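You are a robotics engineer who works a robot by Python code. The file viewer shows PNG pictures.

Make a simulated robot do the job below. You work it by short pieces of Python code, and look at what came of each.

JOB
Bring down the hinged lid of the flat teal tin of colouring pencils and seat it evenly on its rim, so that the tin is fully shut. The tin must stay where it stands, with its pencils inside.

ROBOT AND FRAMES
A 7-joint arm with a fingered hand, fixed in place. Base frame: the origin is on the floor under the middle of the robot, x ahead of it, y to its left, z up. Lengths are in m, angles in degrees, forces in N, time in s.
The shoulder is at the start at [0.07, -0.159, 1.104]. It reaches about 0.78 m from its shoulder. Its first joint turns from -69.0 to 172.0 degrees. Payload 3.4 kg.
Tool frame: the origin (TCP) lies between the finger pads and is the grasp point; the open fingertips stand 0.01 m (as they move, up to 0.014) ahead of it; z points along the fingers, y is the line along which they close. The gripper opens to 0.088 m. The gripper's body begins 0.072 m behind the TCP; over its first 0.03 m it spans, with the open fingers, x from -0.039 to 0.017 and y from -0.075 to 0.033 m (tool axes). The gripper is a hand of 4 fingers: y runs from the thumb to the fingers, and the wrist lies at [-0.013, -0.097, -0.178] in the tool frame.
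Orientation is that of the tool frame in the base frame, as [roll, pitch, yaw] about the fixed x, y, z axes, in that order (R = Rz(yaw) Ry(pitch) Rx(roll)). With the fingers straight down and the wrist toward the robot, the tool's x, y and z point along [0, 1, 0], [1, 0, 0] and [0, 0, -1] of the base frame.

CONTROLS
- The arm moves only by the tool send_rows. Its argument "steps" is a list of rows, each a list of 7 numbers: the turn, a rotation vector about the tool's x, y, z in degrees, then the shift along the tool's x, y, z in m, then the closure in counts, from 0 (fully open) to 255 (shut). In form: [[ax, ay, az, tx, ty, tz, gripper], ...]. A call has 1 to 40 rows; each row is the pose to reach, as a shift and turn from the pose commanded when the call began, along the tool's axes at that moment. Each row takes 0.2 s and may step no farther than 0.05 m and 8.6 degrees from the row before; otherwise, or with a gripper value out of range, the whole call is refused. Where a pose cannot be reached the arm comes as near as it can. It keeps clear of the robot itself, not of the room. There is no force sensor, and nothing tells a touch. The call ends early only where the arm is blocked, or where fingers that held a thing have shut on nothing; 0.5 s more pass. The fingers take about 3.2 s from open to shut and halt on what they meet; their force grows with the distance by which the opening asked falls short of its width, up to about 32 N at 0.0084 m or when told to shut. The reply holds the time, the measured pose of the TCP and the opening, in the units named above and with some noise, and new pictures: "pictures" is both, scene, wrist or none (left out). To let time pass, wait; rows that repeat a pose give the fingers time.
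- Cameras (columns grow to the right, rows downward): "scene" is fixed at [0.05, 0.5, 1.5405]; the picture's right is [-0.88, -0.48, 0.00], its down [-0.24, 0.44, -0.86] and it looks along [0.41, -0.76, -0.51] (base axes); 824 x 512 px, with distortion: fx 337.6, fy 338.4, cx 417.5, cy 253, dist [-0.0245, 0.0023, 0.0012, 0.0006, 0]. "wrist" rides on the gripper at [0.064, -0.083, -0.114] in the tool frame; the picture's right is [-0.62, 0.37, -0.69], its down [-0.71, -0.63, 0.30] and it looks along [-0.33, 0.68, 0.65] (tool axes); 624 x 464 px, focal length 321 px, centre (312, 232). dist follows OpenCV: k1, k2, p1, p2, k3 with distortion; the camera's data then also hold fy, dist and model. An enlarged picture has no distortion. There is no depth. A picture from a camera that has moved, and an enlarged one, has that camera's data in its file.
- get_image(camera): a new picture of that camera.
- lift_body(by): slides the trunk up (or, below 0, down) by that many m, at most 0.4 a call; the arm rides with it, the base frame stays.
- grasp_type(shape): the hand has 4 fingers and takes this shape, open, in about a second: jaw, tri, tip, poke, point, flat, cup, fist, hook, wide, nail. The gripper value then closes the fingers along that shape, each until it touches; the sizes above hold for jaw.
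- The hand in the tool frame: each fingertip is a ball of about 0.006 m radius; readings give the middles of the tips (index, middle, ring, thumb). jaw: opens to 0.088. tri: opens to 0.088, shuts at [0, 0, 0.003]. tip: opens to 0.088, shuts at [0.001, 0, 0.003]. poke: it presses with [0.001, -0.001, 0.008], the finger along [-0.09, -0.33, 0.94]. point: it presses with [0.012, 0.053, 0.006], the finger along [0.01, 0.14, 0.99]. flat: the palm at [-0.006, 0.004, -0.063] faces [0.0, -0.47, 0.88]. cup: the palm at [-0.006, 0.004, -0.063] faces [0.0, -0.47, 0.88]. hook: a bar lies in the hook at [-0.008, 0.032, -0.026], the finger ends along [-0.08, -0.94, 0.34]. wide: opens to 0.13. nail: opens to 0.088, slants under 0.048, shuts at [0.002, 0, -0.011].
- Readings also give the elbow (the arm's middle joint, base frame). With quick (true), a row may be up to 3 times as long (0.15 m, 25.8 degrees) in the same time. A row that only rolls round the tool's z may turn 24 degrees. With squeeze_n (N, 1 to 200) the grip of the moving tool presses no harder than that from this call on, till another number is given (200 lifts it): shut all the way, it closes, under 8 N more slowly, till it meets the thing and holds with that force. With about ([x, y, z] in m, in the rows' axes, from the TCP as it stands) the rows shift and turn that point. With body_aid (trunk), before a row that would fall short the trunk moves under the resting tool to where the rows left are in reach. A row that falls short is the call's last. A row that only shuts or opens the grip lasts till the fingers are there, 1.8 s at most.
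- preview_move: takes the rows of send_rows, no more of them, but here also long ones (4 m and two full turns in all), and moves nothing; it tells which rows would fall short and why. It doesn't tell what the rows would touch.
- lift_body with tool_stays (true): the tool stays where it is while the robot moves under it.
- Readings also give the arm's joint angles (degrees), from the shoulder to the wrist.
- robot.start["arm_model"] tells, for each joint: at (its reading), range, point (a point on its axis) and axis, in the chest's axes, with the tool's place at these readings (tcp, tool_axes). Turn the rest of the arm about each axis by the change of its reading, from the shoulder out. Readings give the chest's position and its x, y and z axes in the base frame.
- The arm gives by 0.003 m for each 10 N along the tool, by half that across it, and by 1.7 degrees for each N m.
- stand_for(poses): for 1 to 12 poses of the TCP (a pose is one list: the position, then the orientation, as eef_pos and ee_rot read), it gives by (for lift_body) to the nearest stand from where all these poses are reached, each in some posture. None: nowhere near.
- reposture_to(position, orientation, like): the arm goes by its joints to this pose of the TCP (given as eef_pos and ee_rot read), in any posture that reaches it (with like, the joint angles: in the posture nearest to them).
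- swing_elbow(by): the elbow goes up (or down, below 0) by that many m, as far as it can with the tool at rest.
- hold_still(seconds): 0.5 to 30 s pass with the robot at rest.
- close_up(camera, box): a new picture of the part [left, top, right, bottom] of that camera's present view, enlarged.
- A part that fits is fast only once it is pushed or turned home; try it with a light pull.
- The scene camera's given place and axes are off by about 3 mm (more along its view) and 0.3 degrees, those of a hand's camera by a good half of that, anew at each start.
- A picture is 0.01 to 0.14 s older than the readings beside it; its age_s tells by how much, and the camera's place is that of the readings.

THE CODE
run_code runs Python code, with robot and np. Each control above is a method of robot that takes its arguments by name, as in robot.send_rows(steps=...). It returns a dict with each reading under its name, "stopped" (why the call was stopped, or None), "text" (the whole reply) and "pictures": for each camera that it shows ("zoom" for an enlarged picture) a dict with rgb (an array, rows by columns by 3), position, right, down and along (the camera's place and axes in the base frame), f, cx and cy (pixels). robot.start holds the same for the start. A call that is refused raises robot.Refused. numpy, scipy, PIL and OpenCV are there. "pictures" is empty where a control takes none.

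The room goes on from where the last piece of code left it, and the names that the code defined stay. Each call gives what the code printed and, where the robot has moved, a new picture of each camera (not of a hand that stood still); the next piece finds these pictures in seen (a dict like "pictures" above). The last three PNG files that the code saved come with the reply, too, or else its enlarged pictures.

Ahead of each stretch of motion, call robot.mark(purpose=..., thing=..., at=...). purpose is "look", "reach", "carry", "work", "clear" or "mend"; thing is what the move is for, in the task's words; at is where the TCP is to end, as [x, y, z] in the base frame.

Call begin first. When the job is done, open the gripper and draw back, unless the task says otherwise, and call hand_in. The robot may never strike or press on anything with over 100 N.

Request:
begin()

```text
The code runs in /workdir/runs/start0.
clock: 0.0
eef_pos: [0.4273, -0.1301, 1.1117]
ee_rot: [180.0, -0.1, 90.0]
opening: 0.0875
shape: jaw
fingertips: [[0.0049, 0.0494, 0.0027], [-0.0092, 0.05, 0.0029], [-0.0235, 0.0501, -0.0001], [0.0001, -0.0499, 0.0007]]
joint angles: [169.6, 48.1, 39.5, 123.8, -74.5, -62.8, 59.6]
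elbow: [0.1295, -0.3562, 1.2943]
trunk travel left (down, up): [-0.727, 0.113]
chest position: [0.0008, -0.0014, 1.1035]
chest axes: [[1.0, -0.0004, -0.0002], [0.0004, 1.0, 0.0013], [0.0002, -0.0013, 1.0]]
at 0 s; pictures: scene, wrist
```

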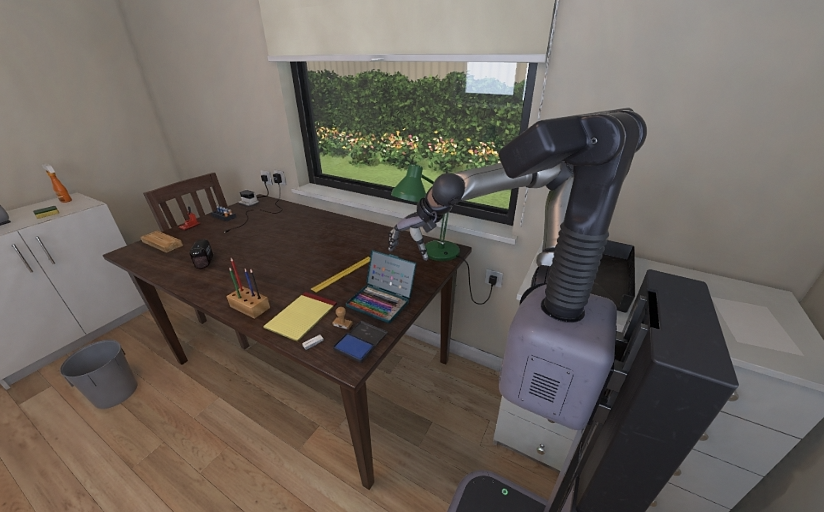

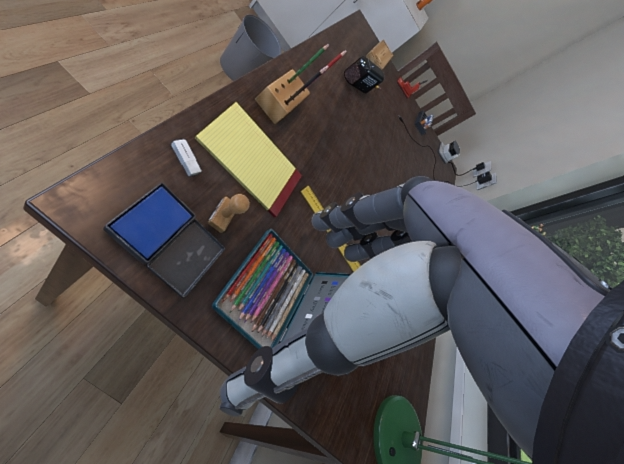

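```python
import pprint
from PIL import Image
for k,v in robot.start.items():
    if k=='pictures':
        for c,p in v.items():
            print(c,{kk:(vv if kk!='rgb' else vv.shape) for kk,vv in p.items()})
    else: print(k,v)
z1=robot.close_up(camera='scene',box=[320,230,448,350])
z2=robot.close_up(camera='wrist',box=[195,205,375,365])
for i,z in enumerate([z1,z2]):
    p=z['pictures']['zoom']
    print({kk:(vv if kk!='rgb' else vv.shape) for kk,vv in p.items()})
    Image.fromarray(p['rgb']).save(f'z{i}.png')
```

```text
stopped None
text clock: 0.0
eef_pos: [0.4273, -0.1301, 1.1117]
ee_rot: [180.0, -0.1, 90.0]
opening: 0.0875
shape: jaw
fingertips: [[0.0049, 0.0494, 0.0027], [-0.0092, 0.05, 0.0029], [-0.0235, 0.0501, -0.0001], [0.0001, -0.0499, 0.0007]]
joint angles: [169.6, 48.1, 39.5, 123.8, -74.5, -62.8, 59.6]
elbow: [0.1295, -0.3562, 1.2943]
trunk travel left (down, up): [-0.727, 0.113]
chest position: [0.0008, -0.0014, 1.1035]
chest axes: [[1.0, -0.0004, -0.0002], [0.0004, 1.0, 0.0013], [0.0002, -0.0013, 1.0]]
clock 0.0
eef_pos [0.4273, -0.1301, 1.1117]
ee_rot [180.0, -0.1, 90.0]
opening 0.0875
shape jaw
fingertips [[0.0049, 0.0494, 0.0027], [-0.0092, 0.05, 0.0029], [-0.0235, 0.0501, -0.0001], [0.0001, -0.0499, 0.0007]]
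joint angles [169.6, 48.1, 39.5, 123.8, -74.5, -62.8, 59.6]
elbow [0.1295, -0.3562, 1.2943]
trunk travel left (down, up) [-0.727, 0.113]
chest position [0.0008, -0.0014, 1.1035]
chest axes [[1.0, -0.0004, -0.0002], [0.0004, 1.0, 0.0013], [0.0002, -0.0013, 1.0]]
scene {'position': array([0.05  , 0.5   , 1.5405]), 'right': array([-0.8769, -0.4806,  0.    ]), 'down': array([-0.2432,  0.4438, -0.8625]), 'along': array([ 0.4145, -0.7564, -0.5061]), 'f': 337.6, 'cx': 417.5, 'cy': 253.0, 'fy': 338.4, 'dist': array([-0.0245,  0.0023,  0.0012,  0.0006,  0.    ]), 'model': 'radial', 'age_s': 0.06, 'rgb': (512, 824, 3)}
wrist {'position': array([ 0.3422, -0.0664,  1.2268]), 'right': array([ 0.3686, -0.6202,  0.6925]), 'down': array([-0.631 , -0.7139, -0.3036]), 'along': array([ 0.6827, -0.3251, -0.6545]), 'f': 321.3, 'cx': 312.0, 'cy': 232.0, 'age_s': 0.028, 'rgb': (464, 624, 3)}
arm_model {'at': [169.58, 48.12, 39.48, 123.78, -74.52, -62.81, 59.58], 'range': [[-66.0, 170.0], [-23.0, 147.0], [-147.0, 147.0], [2.0, 144.0], [-164.0, 164.0], [-115.0, 115.0], [-172.0, 172.0]], 'point': [[0.0698, -0.0907, 0.0004], [0.0698, -0.1574, 0.0005], [0.08, -0.2198, 0.0557], [0.1277, -0.3533, 0.1937], [0.2034, -0.2925, 0.2056], [0.3296, -0.1401, 0.1867], [0.3627, -0.1402, 0.1428]], 'axis': [[0.0, -1.0, 0.0013], [0.9835, -0.0002, -0.1808], [0.1207, -0.7437, 0.6575], [-0.5215, 0.5161, 0.6795], [0.6349, 0.7667, -0.095], [0.6885, -0.5058, 0.5198], [0.6019, -0.0013, -0.7986]], 'slides': [False, False, False, False, False, False, False], 'tcp': [0.4265, -0.1278, 0.0089], 'tool_axes': [[0.0003, 1.0, -0.0014], [1.0, -0.0003, 0.0001], [0.0001, -0.0014, -1.0]]}
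{'position': array([0.05  , 0.5   , 1.5405]), 'right': array([-0.8769, -0.4806,  0.    ]), 'down': array([-0.2432,  0.4438, -0.8625]), 'along': array([ 0.4145, -0.7564, -0.5061]), 'f': 1436.5, 'cx': 555.2, 'cy': 98.0, 'age_s': 0.06, 'rgb': (511, 824, 3)}
{'position': array([ 0.3422, -0.0664,  1.2268]), 'right': array([ 0.3686, -0.6202,  0.6925]), 'down': array([-0.631 , -0.7139, -0.3036]), 'along': array([ 0.6827, -0.3251, -0.6545]), 'f': 931.9, 'cx': 390.3, 'cy': 78.3, 'age_s': 0.028, 'rgb': (464, 624, 3)}
at 0 s; pictures: z0.png, z1.png
```

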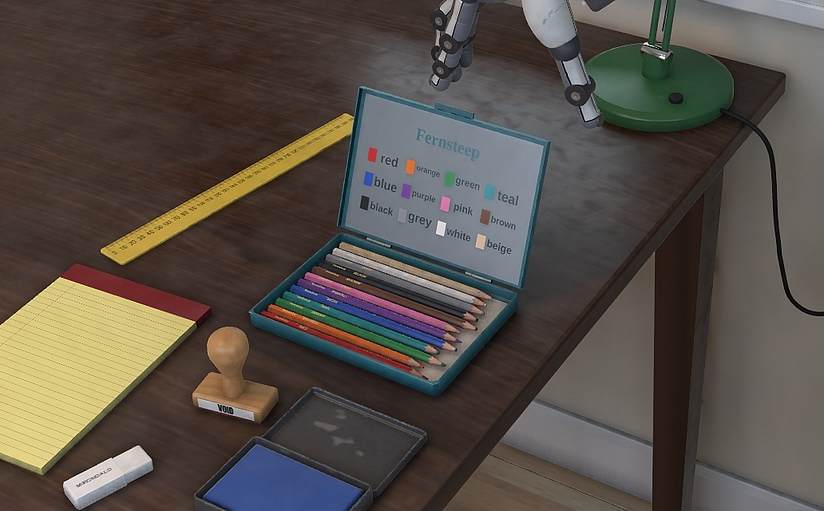

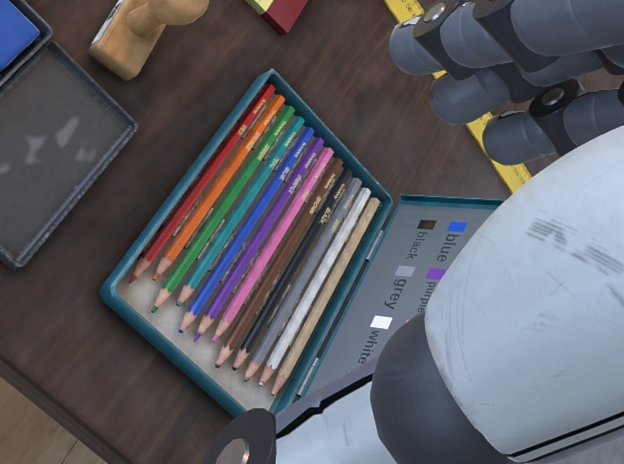

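```python
zs=z1['pictures']['zoom']; zw=z2['pictures']['zoom']
def up(p,box,s,name):
    im=Image.fromarray(p['rgb']).crop(box); im=im.resize((im.width*s,im.height*s),Image.BICUBIC); im.save(name)
za=robot.close_up(camera='scene',box=[335,243,435,328])['pictures']['zoom']
print({kk:(vv if kk!='rgb' else vv.shape) for kk,vv in za.items()})
up(za,(150,0,700,511),2,'a.png')
up(zw,(60,30,560,464),2,'b.png')
```

```text
{'position': array([0.05  , 0.5   , 1.5405]), 'right': array([-0.8769, -0.4806,  0.    ]), 'down': array([-0.2432,  0.4438, -0.8625]), 'along': array([ 0.4145, -0.7564, -0.5061]), 'f': 2030.9, 'cx': 608.1, 'cy': 60.3, 'age_s': 0.06, 'rgb': (511, 824, 3)}
at 0 s; pictures: a.png, b.png
```

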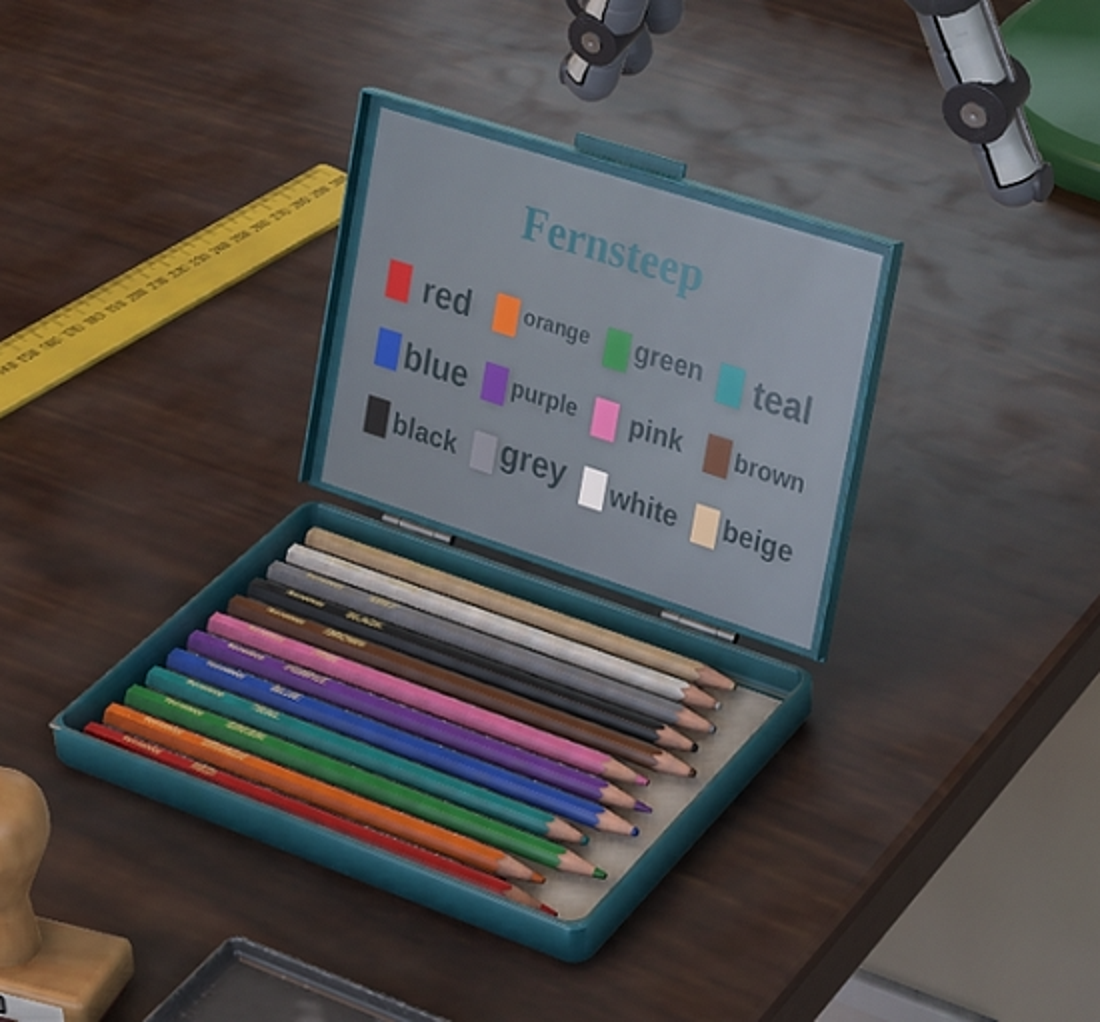

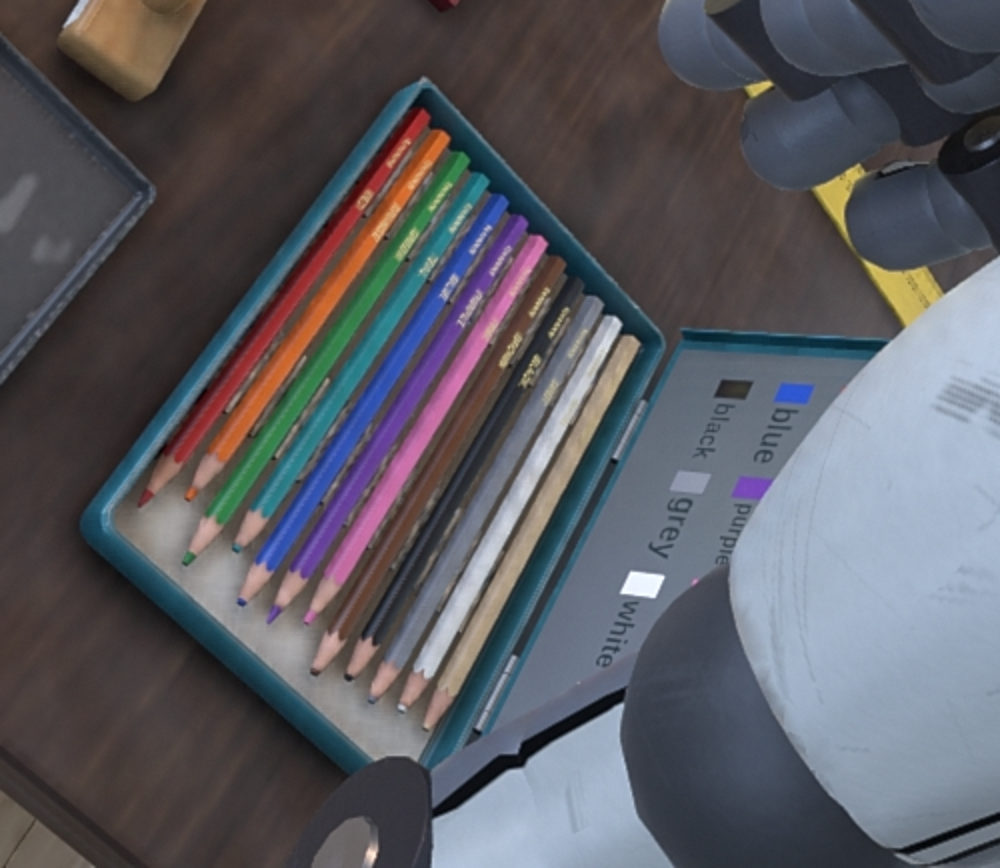

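```python
np.set_printoptions(precision=4,suppress=True)
def ray(p,u,v):
    d=p['along']+p['right']*(u-p['cx'])/p['f']+p['down']*(v-p['cy'])/p.get('fy',p['f'])
    return np.array(p['position']),d/np.linalg.norm(d)
def tri(*rays):
    A=np.zeros((3,3));b=np.zeros(3)
    for o,d in rays:
        M=np.eye(3)-np.outer(d,d);A+=M;b+=M@o
    x=np.linalg.solve(A,b)
    return x,[float(np.linalg.norm(np.cross(x-o,d))) for o,d in rays]
def proj(p,X):
    d=np.array(X)-p['position'];z=d@p['along']
    return np.array([p['cx']+p['f']*(d@p['right'])/z,p['cy']+p.get('fy',p['f'])*(d@p['down'])/z])
def onz(r,z):
    o,d=r;return o+d*(z-o[2])/d[2]
ra=lambda u,v:ray(za,150+u/2,v/2)
rb=lambda u,v:ray(zw,60+u/2,30+v/2)
pts={'h1a':((383,517),(644,402)),'h1b':((453,540),(615,460)),'h2a':((662,615),(514,657)),'h2b':((737,638),(478,731)),
'black':((377,416),(734,389)),'blue':((388,349),(794,393)),'grey':((484,452),(690,482)),'white':((593,489),(642,584)),
'lidLB':((302,481),(682,331)),'FL':((53,727),(423,78)),'FR':((580,930),(103,520)),'BL':((305,503),(663,340)),
'greentip':((606,875),(186,565)),'redtip':((556,913),(140,505)),'bluetip':((638,832),(239,605)),'purpletip':((652,809),(270,623)),'orangetip':((545,880),(188,500))}
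P={}
for k,(a,b) in pts.items():
    P[k],e=tri(ra(*a),rb(*b));print(k,P[k],np.round(e,4))
```

```text
h1a [ 0.7077 -0.3441  0.7745] [0.0009 0.0009]
h1b [ 0.6807 -0.3435  0.7756] [0.0013 0.0013]
h2a [ 0.6042 -0.3452  0.7724] [0.0013 0.0013]
h2b [ 0.5776 -0.3452  0.7734] [0.0016 0.0016]
black [ 0.7148 -0.3544  0.8051] [0.0009 0.0009]
blue [ 0.7141 -0.362   0.8265] [0.0009 0.0009]
grey [ 0.6739 -0.3541  0.8051] [0.0011 0.0011]
white [ 0.6339 -0.3546  0.8043] [0.0012 0.0012]
lidLB [ 0.7366 -0.3409  0.7808] [0.001 0.001]
FL [ 0.7359 -0.2133  0.7712] [0.0013 0.0013]
FR [ 0.5515 -0.2153  0.7686] [0.0019 0.0019]
BL [ 0.7365 -0.3417  0.7711] [0.0005 0.0005]
greentip [ 0.5609 -0.2439  0.7627] [0.0014 0.0014]
redtip [ 0.5643 -0.2229  0.7634] [0.0015 0.0015]
bluetip [ 0.562  -0.2632  0.7639] [0.0014 0.0014]
purpletip [ 0.5643 -0.2743  0.7635] [0.0015 0.0015]
orangetip [ 0.5749 -0.2335  0.7631] [0.0015 0.0015]
at 0 s; pictures: none, as the robot has not moved
```

```python
def onx(r,x):
    o,d=r;return o+d*(x-o[0])/d[0]
H=np.array([0.6425,-0.3445,0.774])
for nm,uv,x in [('TL',(363,89),0.7375),('TLback',(372,87),0.7375),('TR',(893,245),0.5475),('TRb',(903,243),0.5475),('LB',(301,481),0.7375),('RB',(820,661),0.5475),('RBb',(828,658),0.5475),('tabL',(578,133),0.6625),('tabR',(686,165),0.6225),('labTL',(381,108),0.733),('labBL',(322,481),0.733)]:
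    X=onx(ra(*uv),x);d=X-H
    print(nm,X,np.hypot(d[1],d[2]),np.degrees(np.arctan2(d[2],d[1])))
# desk height
print('FRbottom',onx(ra(580,962),0.5515),'FLbottom',onx(ra(58,757),0.7359))
sc=robot.start['pictures']['scene'];wr=robot.start['pictures']['wrist']
import cv2
def rs(u,v):
    K=np.array([[sc['f'],0,sc['cx']],[0,sc['fy'],sc['cy']],[0,0,1]])
    q=cv2.undistortPoints(np.array([[[u,v]]],float),K,np.array(sc['dist']))[0,0]
    d=sc['along']+sc['right']*q[0]+sc['down']*q[1];return sc['position'],d/np.linalg.norm(d)
print('desk corner',tri(rs(353,386),ray(wr,25,202)))
print('lamp base',tri(rs(441,247),ray(wr,410,438)))
zl=robot.close_up(camera='scene',box=[350,140,510,280])['pictures']['zoom']
Image.fromarray(zl['rgb']).save('l.png')
zt=robot.close_up(camera='scene',box=[364,245,424,275])['pictures']['zoom']
Image.fromarray(zt['rgb']).save('t.png')
```

```text
TL [ 0.7375 -0.391   0.8997] 0.13405491510894096 110.27950450436907
TLback [ 0.7375 -0.3957  0.8981] 0.13423484546660194 112.4022769741805
TR [ 0.5475 -0.3935  0.8976] 0.13293396560644777 111.63566677597309
TRb [ 0.5475 -0.3997  0.8949] 0.13287530231320002 114.52615441222086
LB [ 0.7375 -0.3425  0.7786] 0.0050366728698164 66.02585131417378
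RB [ 0.5475 -0.347   0.7739] 0.002513542993815772 -177.67247406425156
RBb [ 0.5475 -0.3519  0.7717] 0.007698491808491215 -162.86504970984248
tabL [ 0.6625 -0.3997  0.9004] 0.1379018201319258 113.60236514426431
tabR [ 0.6225 -0.3984  0.901 ] 0.13801148815635902 113.00923007395593
labTL [ 0.733  -0.3936  0.8927] 0.12846740640246004 112.45933157289267
labBL [ 0.733  -0.3475  0.777 ] 0.004228968036131675 134.715684525626
FRbottom [ 0.5515 -0.2174  0.7541] FLbottom [ 0.7359 -0.2148  0.7574]
desk corner (array([0.5   , 0.0461, 0.7554]), [0.0015863540860562577, 0.0015863540860563304])
lamp base (array([ 0.6759, -0.8963,  0.6818]), [0.00035169635237615937, 0.00035169635237645004])
at 0 s; pictures: l.png, t.png
```

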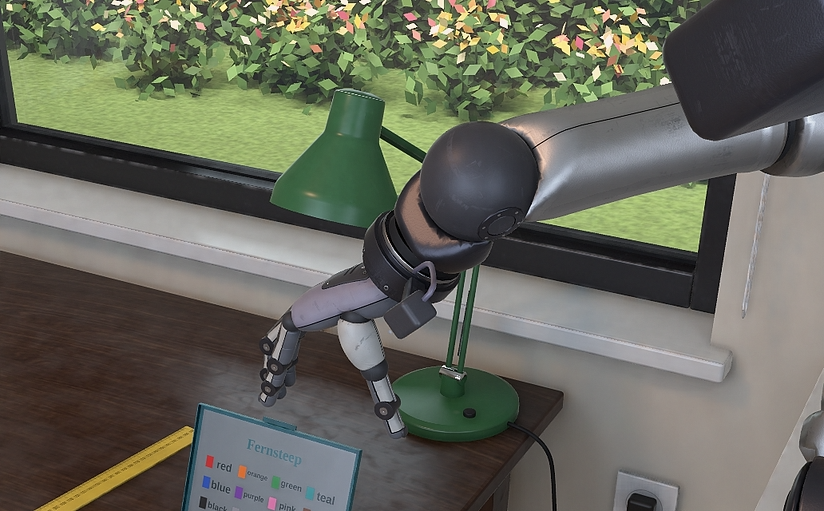

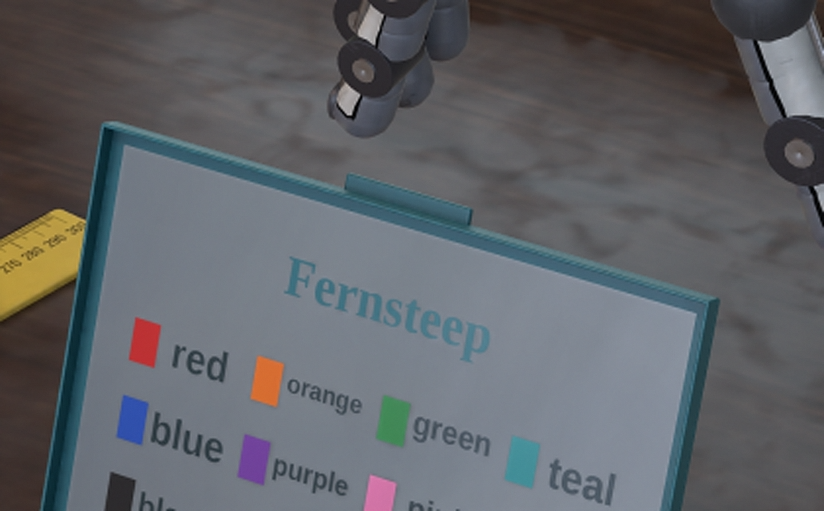

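```python
print({kk:(vv if kk!='rgb' else vv.shape) for kk,vv in zl.items()})
print('lamp base scene',onz(ray(zl,455,398),0.775),'wrist',onz(ray(wr,400,437),0.775))
print('base L/R',onz(ray(zl,392,392),0.772),onz(ray(zl,519,403),0.772))
o,d=ray(zl,336,203)
o2,d2=ray(zl,271,200)
for t in np.arange(1.1,1.6,0.05):
    X=o+d*t; print(round(t,2),X,'rad',round(np.linalg.norm(d-d2)*t,3),'wrist px',proj(wr,X),proj(wr,o2+d2*t))
from scipy.spatial.transform import Rotation as Rot
print(robot.stand_for(poses=[[0.6425,-0.425,0.88,180,0,90],[0.6425,-0.425,0.93,180,0,90],[0.6425,-0.228,0.78,180,0,90]]))
```

```text
{'position': array([0.05  , 0.5   , 1.5405]), 'right': array([-0.8769, -0.4806,  0.    ]), 'down': array([-0.2432,  0.4438, -0.8625]), 'along': array([ 0.4145, -0.7564, -0.5061]), 'f': 1229.4, 'cx': 366.1, 'cy': 412.9, 'age_s': 0.06, 'rgb': (511, 824, 3)}
lamp base scene [ 0.5968 -0.7302  0.775 ] wrist [ 0.6036 -0.7185  0.775 ]
base L/R [ 0.6758 -0.7105  0.772 ] [ 0.5233 -0.7621  0.772 ]
1.1 [ 0.5676 -0.3893  1.1515] rad 0.057 wrist px [553.1096 347.904 ] [539.586  288.8397]
1.15 [ 0.5911 -0.4297  1.1339] rad 0.06 wrist px [544.7287 352.2059] [532.6953 297.1295]
1.2 [ 0.6146 -0.4701  1.1162] rad 0.062 wrist px [538.1018 355.6075] [527.1965 303.7446]
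1.25 [ 0.6382 -0.5105  1.0985] rad 0.065 wrist px [532.7305 358.3646] [522.7067 309.1461]
1.3 [ 0.6617 -0.551   1.0808] rad 0.068 wrist px [528.2888 360.6446] [518.9714 313.6398]
1.35 [ 0.6852 -0.5914  1.0631] rad 0.07 wrist px [524.5545 362.5613] [515.8152 317.4368]
1.4 [ 0.7087 -0.6318  1.0455] rad 0.073 wrist px [521.3713 364.1953] [513.1131 320.6875]
1.45 [ 0.7323 -0.6722  1.0278] rad 0.075 wrist px [518.6253 365.6048] [510.7737 323.5018]
1.5 [ 0.7558 -0.7127  1.0101] rad 0.078 wrist px [516.2325 366.8331] [508.7286 325.9622]
1.55 [ 0.7793 -0.7531  0.9924] rad 0.081 wrist px [514.1286 367.913 ] [506.9255 328.1314]
{'stopped': None, 'text': 'by: None', 'by': None, 'pictures': {}}
at 0 s; pictures: scene, wrist
```

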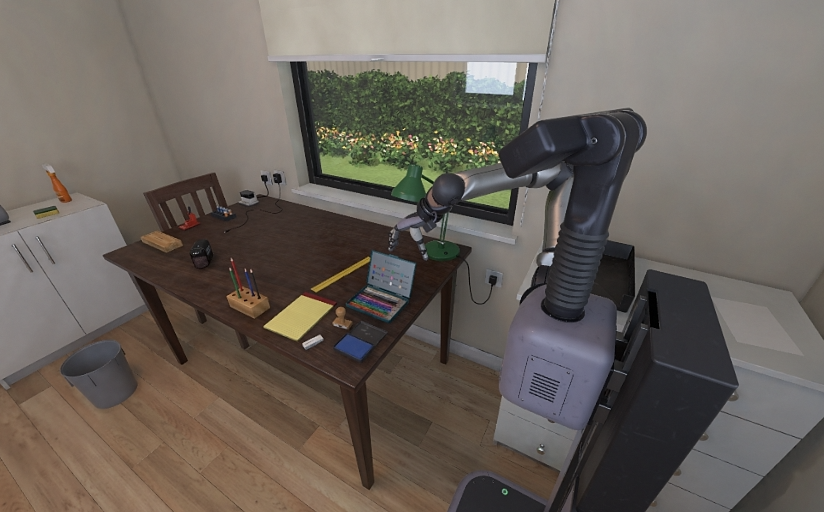

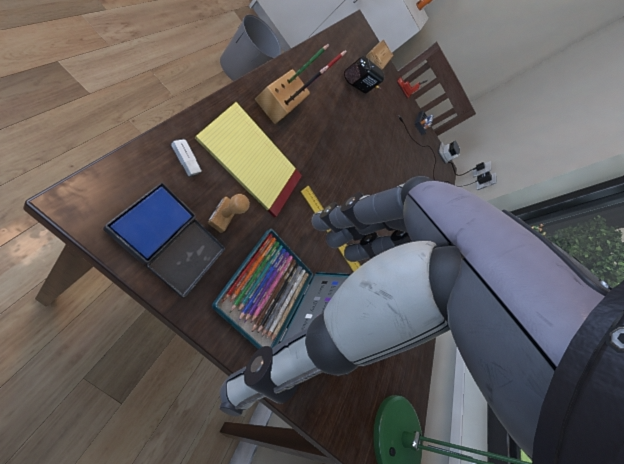

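```python
zb=robot.close_up(camera='scene',box=[415,205,475,268])['pictures']['zoom']
zwb=robot.close_up(camera='wrist',box=[364,384,540,464])['pictures']['zoom']
zwc=robot.close_up(camera='wrist',box=[464,190,624,330])['pictures']['zoom']
for p in (zb,zwb,zwc): print({kk:(vv if kk!='rgb' else vv.shape) for kk,vv in p.items() if kk in('f','cx','cy','rgb')})
Image.fromarray(zb['rgb']).save('a.png');up(zwb,(0,0,624,464),2,'b.png');Image.fromarray(zwc['rgb']).save('c.png')
```

```text
{'f': 2738.1, 'cx': 188.4, 'cy': 389.2, 'rgb': (511, 824, 3)}
{'f': 1139.3, 'cx': -184.4, 'cy': -358.5, 'rgb': (464, 624, 3)}
{'f': 1065.0, 'cx': -410.1, 'cy': 139.2, 'rgb': (464, 624, 3)}
at 0 s; pictures: a.png, b.png, c.png
```

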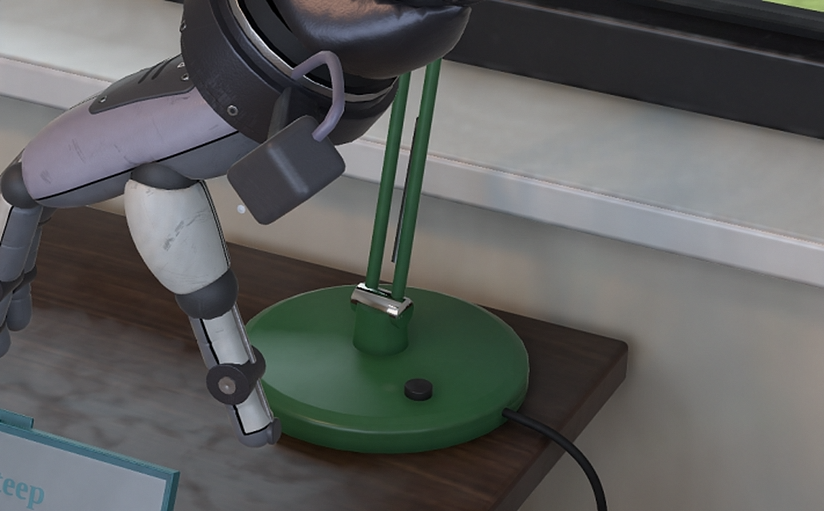

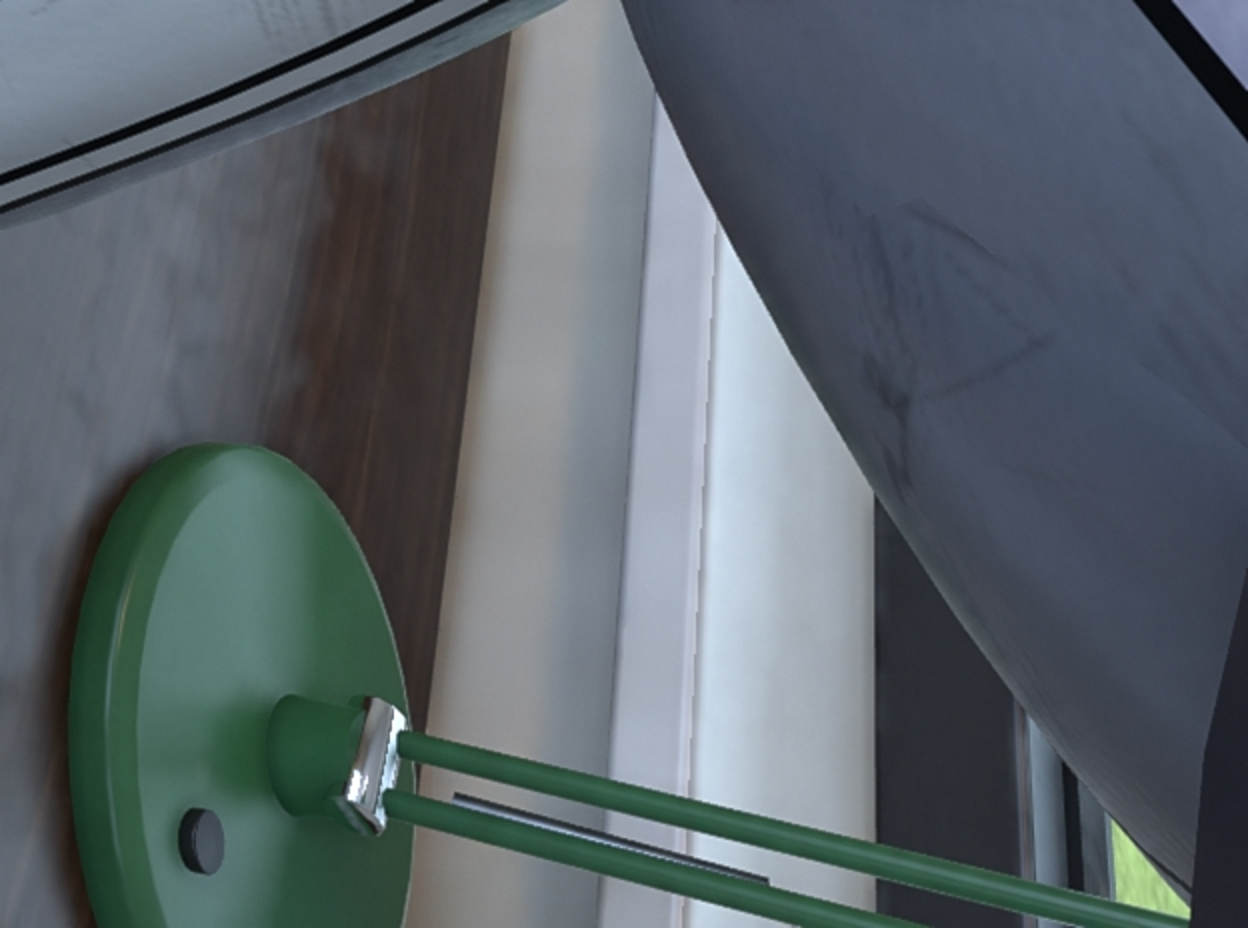

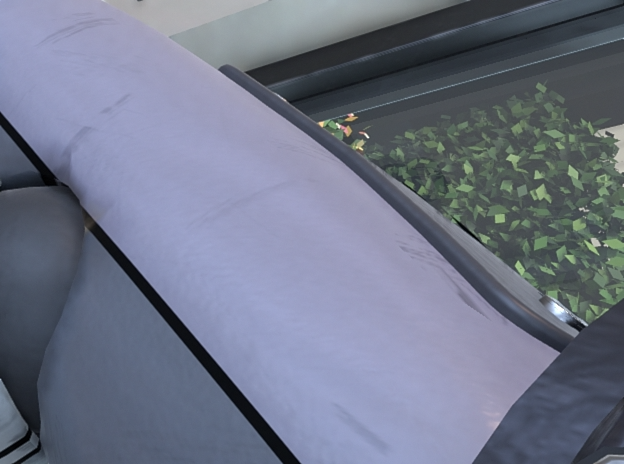

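```python
for z in (0.80,0.81):
    a1,a2=onz(ray(zb,355,296),z),onz(ray(zb,406,309),z)
    b1,b2=onz(ray(zwb,385/2,706/2),z),onz(ray(zwb,361/2,815/2),z)
    print(a1,a2,np.degrees(np.arctan2(*(a1-a2)[[1,0]])),b1,b2,np.degrees(np.arctan2(*(b1-b2)[[1,0]])))
    a1,a2=onz(ray(zb,372,287),z+.008),onz(ray(zb,398,298),z+.008)
    b1,b2=onz(ray(zwb,401/2,744/2),z+.008),onz(ray(zwb,386/2,804/2),z+.008)
    print(' rods',a1,a2,np.degrees(np.arctan2(*(a1-a2)[[1,0]])),b1,b2,np.degrees(np.arctan2(*(b1-b2)[[1,0]])))
print('switch',onz(ray(zb,418,386),0.783),onz(ray(zwb,207/2,841/2),0.783))
# rod direction from two planes
def plane(p,a,b): 
    n=np.cross(ray(p,*a)[1],ray(p,*b)[1]);return n/np.linalg.norm(n)
n1=plane(zb,(372,285),(404,78));n2=plane(zwb,(401/2,744/2),(1130/2,915/2))
d=np.cross(n1,n2);print('rod dir',d/np.linalg.norm(d),np.linalg.norm(d))
AM=robot.start['arm_model']
CH=np.array(robot.start['chest position'])
def fk(q,ch=CH):
    R=np.eye(3);t=np.zeros(3);pts=[]
    for i in range(7):
        p=np.array(AM['point'][i]);a=np.array(AM['axis'][i]);a/=np.linalg.norm(a)
        pts.append(R@p+t+ch)
        Ri=Rot.from_rotvec(a*np.radians(q[i]-AM['at'][i])).as_matrix()
        t=R@(p-Ri@p)+t;R=R@Ri
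    return R@np.array(AM['tcp'])+t+ch,R@np.array(AM['tool_axes']).T,np.array(pts)
print(fk(AM['at']))
```

```text
[ 0.6238 -0.7438  0.8   ] [ 0.592  -0.7437  0.8   ] -0.09277780663791896 [ 0.6271 -0.7438  0.8   ] [ 0.5945 -0.7391  0.8   ] -8.201016013439533
 rods [ 0.6138 -0.7446  0.808 ] [ 0.5955 -0.7398  0.808 ] -14.547697427968217 [ 0.6163 -0.7419  0.808 ] [ 0.5981 -0.7383  0.808 ] -11.475011242060749
[ 0.6161 -0.727   0.81  ] [ 0.5847 -0.7269  0.81  ] -0.09277780663744105 [ 0.6205 -0.7279  0.81  ] [ 0.5886 -0.7233  0.81  ] -8.201016013439643
 rods [ 0.6061 -0.7276  0.818 ] [ 0.588  -0.7229  0.818 ] -14.547697427967313 [ 0.6098 -0.7258  0.818 ] [ 0.592  -0.7222  0.818 ] -11.47501124206086
switch [ 0.5618 -0.6956  0.783 ] [ 0.5646 -0.6929  0.783 ]
rod dir [-0.0794  0.4526 -0.8882] 0.037944406281227853
(array([ 0.4273, -0.1292,  1.1124]), array([[ 0.0003,  1.    ,  0.0001],
       [ 1.    , -0.0003, -0.0014],
       [-0.0014,  0.0001, -1.    ]]), array([[ 0.0706, -0.0921,  1.1039],
       [ 0.0706, -0.1588,  1.104 ],
       [ 0.0808, -0.2212,  1.1592],
       [ 0.1285, -0.3547,  1.2972],
       [ 0.2042, -0.2939,  1.3091],
       [ 0.3304, -0.1415,  1.2902],
       [ 0.3635, -0.1416,  1.2463]]))
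at 0 s; pictures: none, as the robot has not moved
```

```python
from scipy.spatial.transform import Slerp
R0=np.array([[0,1,0],[1,0,0],[0,0,-1.]]).T
def ori(pitch,lean): return Rot.from_euler('x',lean,degrees=True).as_matrix()@Rot.from_euler('y',-pitch,degrees=True).as_matrix()@R0
cmdP=np.array(robot.start['eef_pos']);cmdR=Rot.from_euler('xyz',robot.start['ee_rot'],degrees=True).as_matrix()
def rows(poses,grips,P0=None,Rr=None):
    P0=cmdP if P0 is None else P0;Rr=cmdR if Rr is None else Rr
    return [[*map(float,Rot.from_matrix(Rr.T@R).as_rotvec(degrees=True)),*map(float,Rr.T@(p-P0)),int(g)] for (p,R),g in zip(poses,grips)]
TIPS=np.array([[0.005,0.006,0.003],[-0.009,0.006,0.003],[-0.023,0.006,0],[0,-0.007,0.003]])
TH=0.006;RB=0.006
def lidpose(th,s,gap,R,H=None):
    H=globals()['H'] if H is None else H
    t=np.radians(th);u=np.array([0,np.cos(t),np.sin(t)]);n=np.array([0,-np.sin(t),np.cos(t)])
    T=(R@TIPS.T).T
    p=H+u*(s-T[0]@u)+n*(TH+RB+gap-(T@n).min())
    p[0]=H[0]-(T[0,0]+T[3,0])/2
    return p
Rpre=ori(30,20);Ppre=lidpose(111,0.122,0.016,Rpre);print(Ppre)
B=np.array([cmdP,[0.50,-0.24,1.00],[0.635,-0.455,0.985],Ppre])
bez=lambda t:(1-t)**3*B[0]+3*t*(1-t)**2*B[1]+3*t*t*(1-t)*B[2]+t**3*B[3]
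tt=np.linspace(0,1,400);pp=np.array([bez(t) for t in tt]);L=np.r_[0,np.cumsum(np.linalg.norm(np.diff(pp,axis=0),axis=1))]
N=17;sl=Slerp([0,1],Rot.from_matrix([cmdR,Rpre]))
reach=[];gr=[]
for i in range(1,N+1):
    f=(1-np.cos(np.pi*i/N))/2;g=(1-np.cos(np.pi*min(1,i/(N-3))))/2
    reach.append((bez(np.interp(f*L[-1],L,tt)),sl(g).as_matrix()));gr.append(min(255,round(255*i/15)))
body=[([-0.013,-0.097,-0.178],0.05),([-0.013,-0.064,-0.134],0.05),([-0.01,-0.03,-0.1],0.04),([-0.01,0.025,-0.06],0.035),([0.07,-0.09,-0.12],0.03),([-0.01,0.04,-0.03],0.03)]
def dshade(X):
    best=9
    o,d=ray(zl,336,203)
    for t in np.arange(1.15,1.36,0.02):
        c=o+d*t;h=max(0,np.hypot(*(X-c)[:2])-0.068);v=max(0,c[2]-0.015-X[2],X[2]-c[2]-0.13);best=min(best,np.hypot(h,v))
    return best
def dlid(X,th=111):
    t=np.radians(th);u=np.array([0,np.cos(t),np.sin(t)]);n=np.array([0,-np.sin(t),np.cos(t)]);d=X-H
    return np.linalg.norm([max(0,abs(d[0])-0.096),max(0,d@u-0.139,-d@u),max(0,d@n-TH,-d@n)])
for p,R in reach:
    print(p,'shade %.3f'%min(dshade(p+R@np.array(c))-r for c,r in body),'lid body %.3f'%min(dlid(p+R@np.array(c))-r for c,r in body[:5]),'tips %.3f'%min(dlid(p+R@c)-0.007 for c in TIPS))
print(robot.preview_move(steps=rows(reach,gr))['text'])
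def arcposes(ths):
    out=[]
    for th in ths:
        f=th/111;R=ori(3+27*f,20*f);out.append((lidpose(th,0.115+0.007*f,0,R),R))
    return out
arc=arcposes(np.linspace(111,0,12))
print(robot.preview_move(steps=rows(reach+arc,gr+[255]*12))['text'])
```

```text
[ 0.6414 -0.4189  0.8758]
[ 0.4289 -0.1326  1.1092] shade 0.214 lid body 0.342 tips 0.327
[ 0.4339 -0.14    1.1021] shade 0.205 lid body 0.331 tips 0.316
[ 0.4421 -0.1526  1.0912] shade 0.190 lid body 0.313 tips 0.297
[ 0.4537 -0.1704  1.0776] shade 0.169 lid body 0.289 tips 0.272
[ 0.4685 -0.1929  1.0625] shade 0.142 lid body 0.259 tips 0.242
[ 0.4859 -0.2196  1.0469] shade 0.110 lid body 0.227 tips 0.207
[ 0.5055 -0.2494  1.0313] shade 0.077 lid body 0.193 tips 0.171
[ 0.5265 -0.2811  1.0159] shade 0.047 lid body 0.161 tips 0.135
[ 0.5483 -0.3134  1.0006] shade 0.031 lid body 0.132 tips 0.103
[ 0.5699 -0.3446  0.985 ] shade 0.031 lid body 0.107 tips 0.075
[ 0.5906 -0.3731  0.9685] shade 0.035 lid body 0.089 tips 0.053
[ 0.6093 -0.3972  0.9503] shade 0.044 lid body 0.075 tips 0.034
[ 0.6247 -0.4143  0.9299] shade 0.055 lid body 0.062 tips 0.019
[ 0.635  -0.4222  0.9085] shade 0.070 lid body 0.049 tips 0.013
[ 0.6397 -0.4224  0.8905] shade 0.084 lid body 0.036 tips 0.013
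[ 0.6412 -0.4201  0.8795] shade 0.093 lid body 0.027 tips 0.015
[ 0.6414 -0.4189  0.8758] shade 0.097 lid body 0.024 tips 0.015
every row is in reach
fingertips at the last pose, as now bent (base frame): [[0.684, -0.422, 0.9], [0.685, -0.435, 0.895], [0.684, -0.449, 0.893], [0.598, -0.41, 0.853]]
every row is in reach
fingertips at the last pose, as now bent (base frame): [[0.691, -0.23, 0.791], [0.692, -0.244, 0.79], [0.692, -0.258, 0.793], [0.592, -0.235, 0.787]]
at 0 s; pictures: scene, wrist
```

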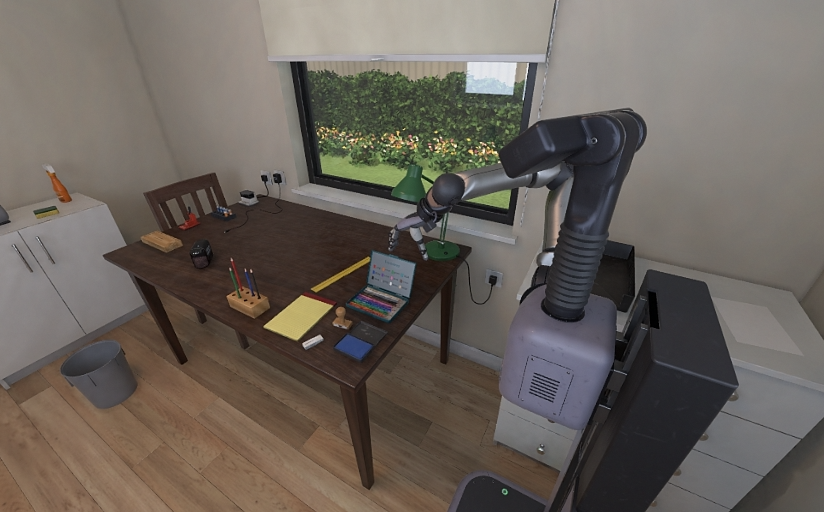

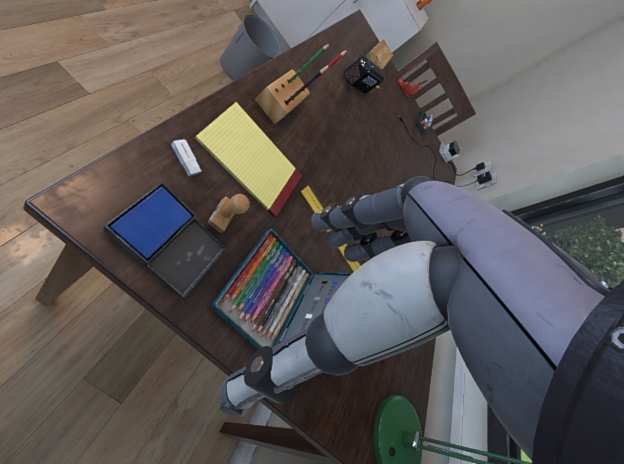

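```python
B=np.array([cmdP,[0.475,-0.235,0.965],[0.628,-0.458,0.99],Ppre])
pp=np.array([bez(t) for t in tt]);L=np.r_[0,np.cumsum(np.linalg.norm(np.diff(pp,axis=0),axis=1))]
reach=[]
for i in range(1,N+1):
    f=(1-np.cos(np.pi*i/N))/2;g=(1-np.cos(np.pi*min(1,i/(N-4))))/2
    reach.append((bez(np.interp(f*L[-1],L,tt)),sl(g).as_matrix()))
c1=min(dshade(p+R@np.array(c))-r for p,R in reach for c,r in body)
c2=min(dlid(p+R@c)-0.007 for p,R in reach for c in list(TIPS)+[np.array([0,-0.025,0.004])])
print(c1,c2)
def go(poses,grips,**kw):
    global cmdP,cmdR
    r=robot.send_rows(steps=rows(poses,grips),**kw)
    cmdP,cmdR=poses[-1][0].copy(),poses[-1][1].copy()
    print(r['text']);print('commanded',cmdP,Rot.from_matrix(cmdR).as_euler('xyz',degrees=True),'stopped',r['stopped'])
    return r
assert c1>0.03 and c2>0.01
robot.mark(purpose='reach',thing='hinged lid of the teal tin',at=Ppre.tolist())
r1=go(reach,gr)
```

```text
0.04487029447220599 0.00827767418257597
Traceback (most recent call last):
  File "code9", line 17, in <module>
    assert c1>0.03 and c2>0.01
           ^^^^^^^^^^^^^^^^^^^
AssertionError
at 0 s; pictures: none, as the robot has not moved
```

```python
B=np.array([cmdP,[0.478,-0.235,0.972],[0.628,-0.464,1.0],Ppre])
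pp=np.array([bez(t) for t in tt]);L=np.r_[0,np.cumsum(np.linalg.norm(np.diff(pp,axis=0),axis=1))]
reach=[]
for i in range(1,N+1):
    f=(1-np.cos(np.pi*i/N))/2;g=(1-np.cos(np.pi*min(1,i/(N-4))))/2
    reach.append((bez(np.interp(f*L[-1],L,tt)),sl(g).as_matrix()))
c1=min(dshade(p+R@np.array(c))-r for p,R in reach for c,r in body)
c2=min(dlid(p+R@c)-0.007 for p,R in reach for c in list(TIPS)+[np.array([0,-0.025,0.004])])
print(c1,c2)
assert c1>0.03 and c2>0.01
pv=robot.preview_move(steps=rows(reach,gr))['text'];assert 'every row is in reach' in pv
robot.mark(purpose='reach',thing='hinged lid of the teal tin',at=Ppre.tolist())
r1=go(reach,gr)
```

```text
0.03752904412859924 0.012100268214412586
clock: 4.9
eef_pos: [0.6407, -0.418, 0.8751]
ee_rot: [150.2, -20.0, 89.9]
opening: 0.0
shape: jaw
fingertips: [[0.0058, 0.0016, 0.0028], [-0.009, 0.0012, 0.0041], [-0.0225, 0.0026, -0.0003], [-0.002, -0.0038, 0.0013]]
joint angles: [72.6, 67.9, 88.6, 62.3, -12.9, -13.6, -58.2]
elbow: [0.1946, -0.41, 1.0658]
joints allow a turn about the tool's z of: [10.0, -30.0]
trunk travel left (down, up): [-0.727, 0.113]
chest position: [0.0002, -0.0022, 1.1052]
chest axes: [[1.0, 0.0, -0.0005], [0.0, 1.0, 0.0019], [0.0005, -0.0019, 1.0]]
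commanded [ 0.6414 -0.4189  0.8758] [150. -20.  90.] stopped None
at 5 s; pictures: scene, wrist
```

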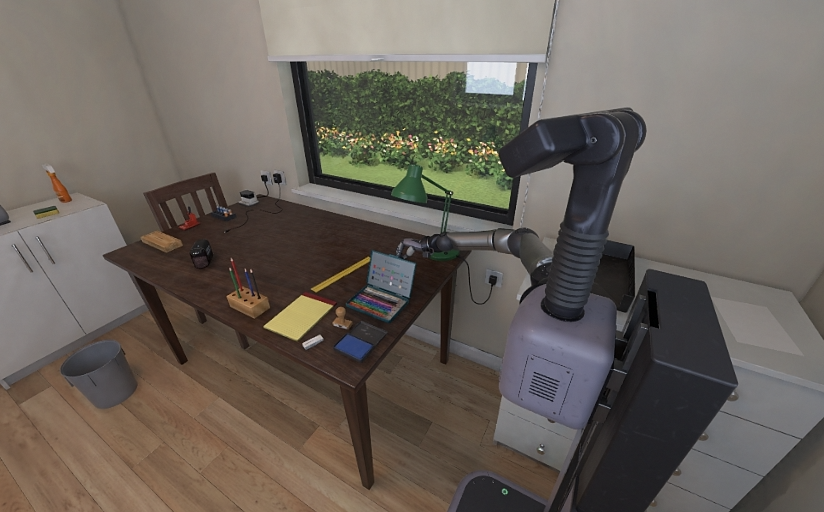

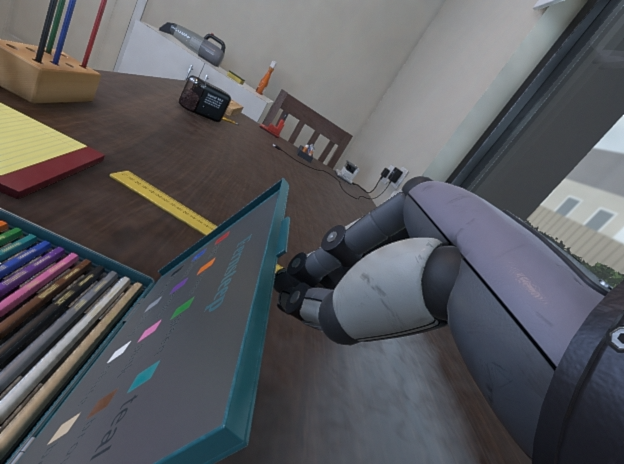

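```python
w1=seen['wrist']
from PIL import ImageDraw
def lidbox(th,Ln=0.133,n0=0,n1=TH,hw=0.095):
    t=np.radians(th);u=np.array([0,np.cos(t),np.sin(t)]);n=np.array([0,-np.sin(t),np.cos(t)]);ex=np.array([1.,0,0])
    return [H+ex*a+u*b+n*c for a in(-hw,hw) for b in(0,Ln) for c in(n0,n1)]
def overlay(p,pts,name,s=2):
    im=Image.fromarray(p['rgb']);im=im.resize((im.width*s,im.height*s),Image.BICUBIC);d=ImageDraw.Draw(im)
    for X in pts:
        u,v=proj(p,X)*s;d.ellipse([u-2,v-2,u+2,v+2],fill=(255,0,0))
    im.save(name)
overlay(w1,lidbox(111)+list(P.values()),'a.png')
zc=robot.close_up(camera='wrist',box=[140,160,360,330])['pictures']['zoom']
overlay(zc,lidbox(111)+list(P.values()),'b.png')
zd=robot.close_up(camera='scene',box=[335,243,435,328])['pictures']['zoom']
up(zd,(150,0,700,511),2,'c.png')
```

```text
at 5 s; pictures: a.png, b.png, c.png
```

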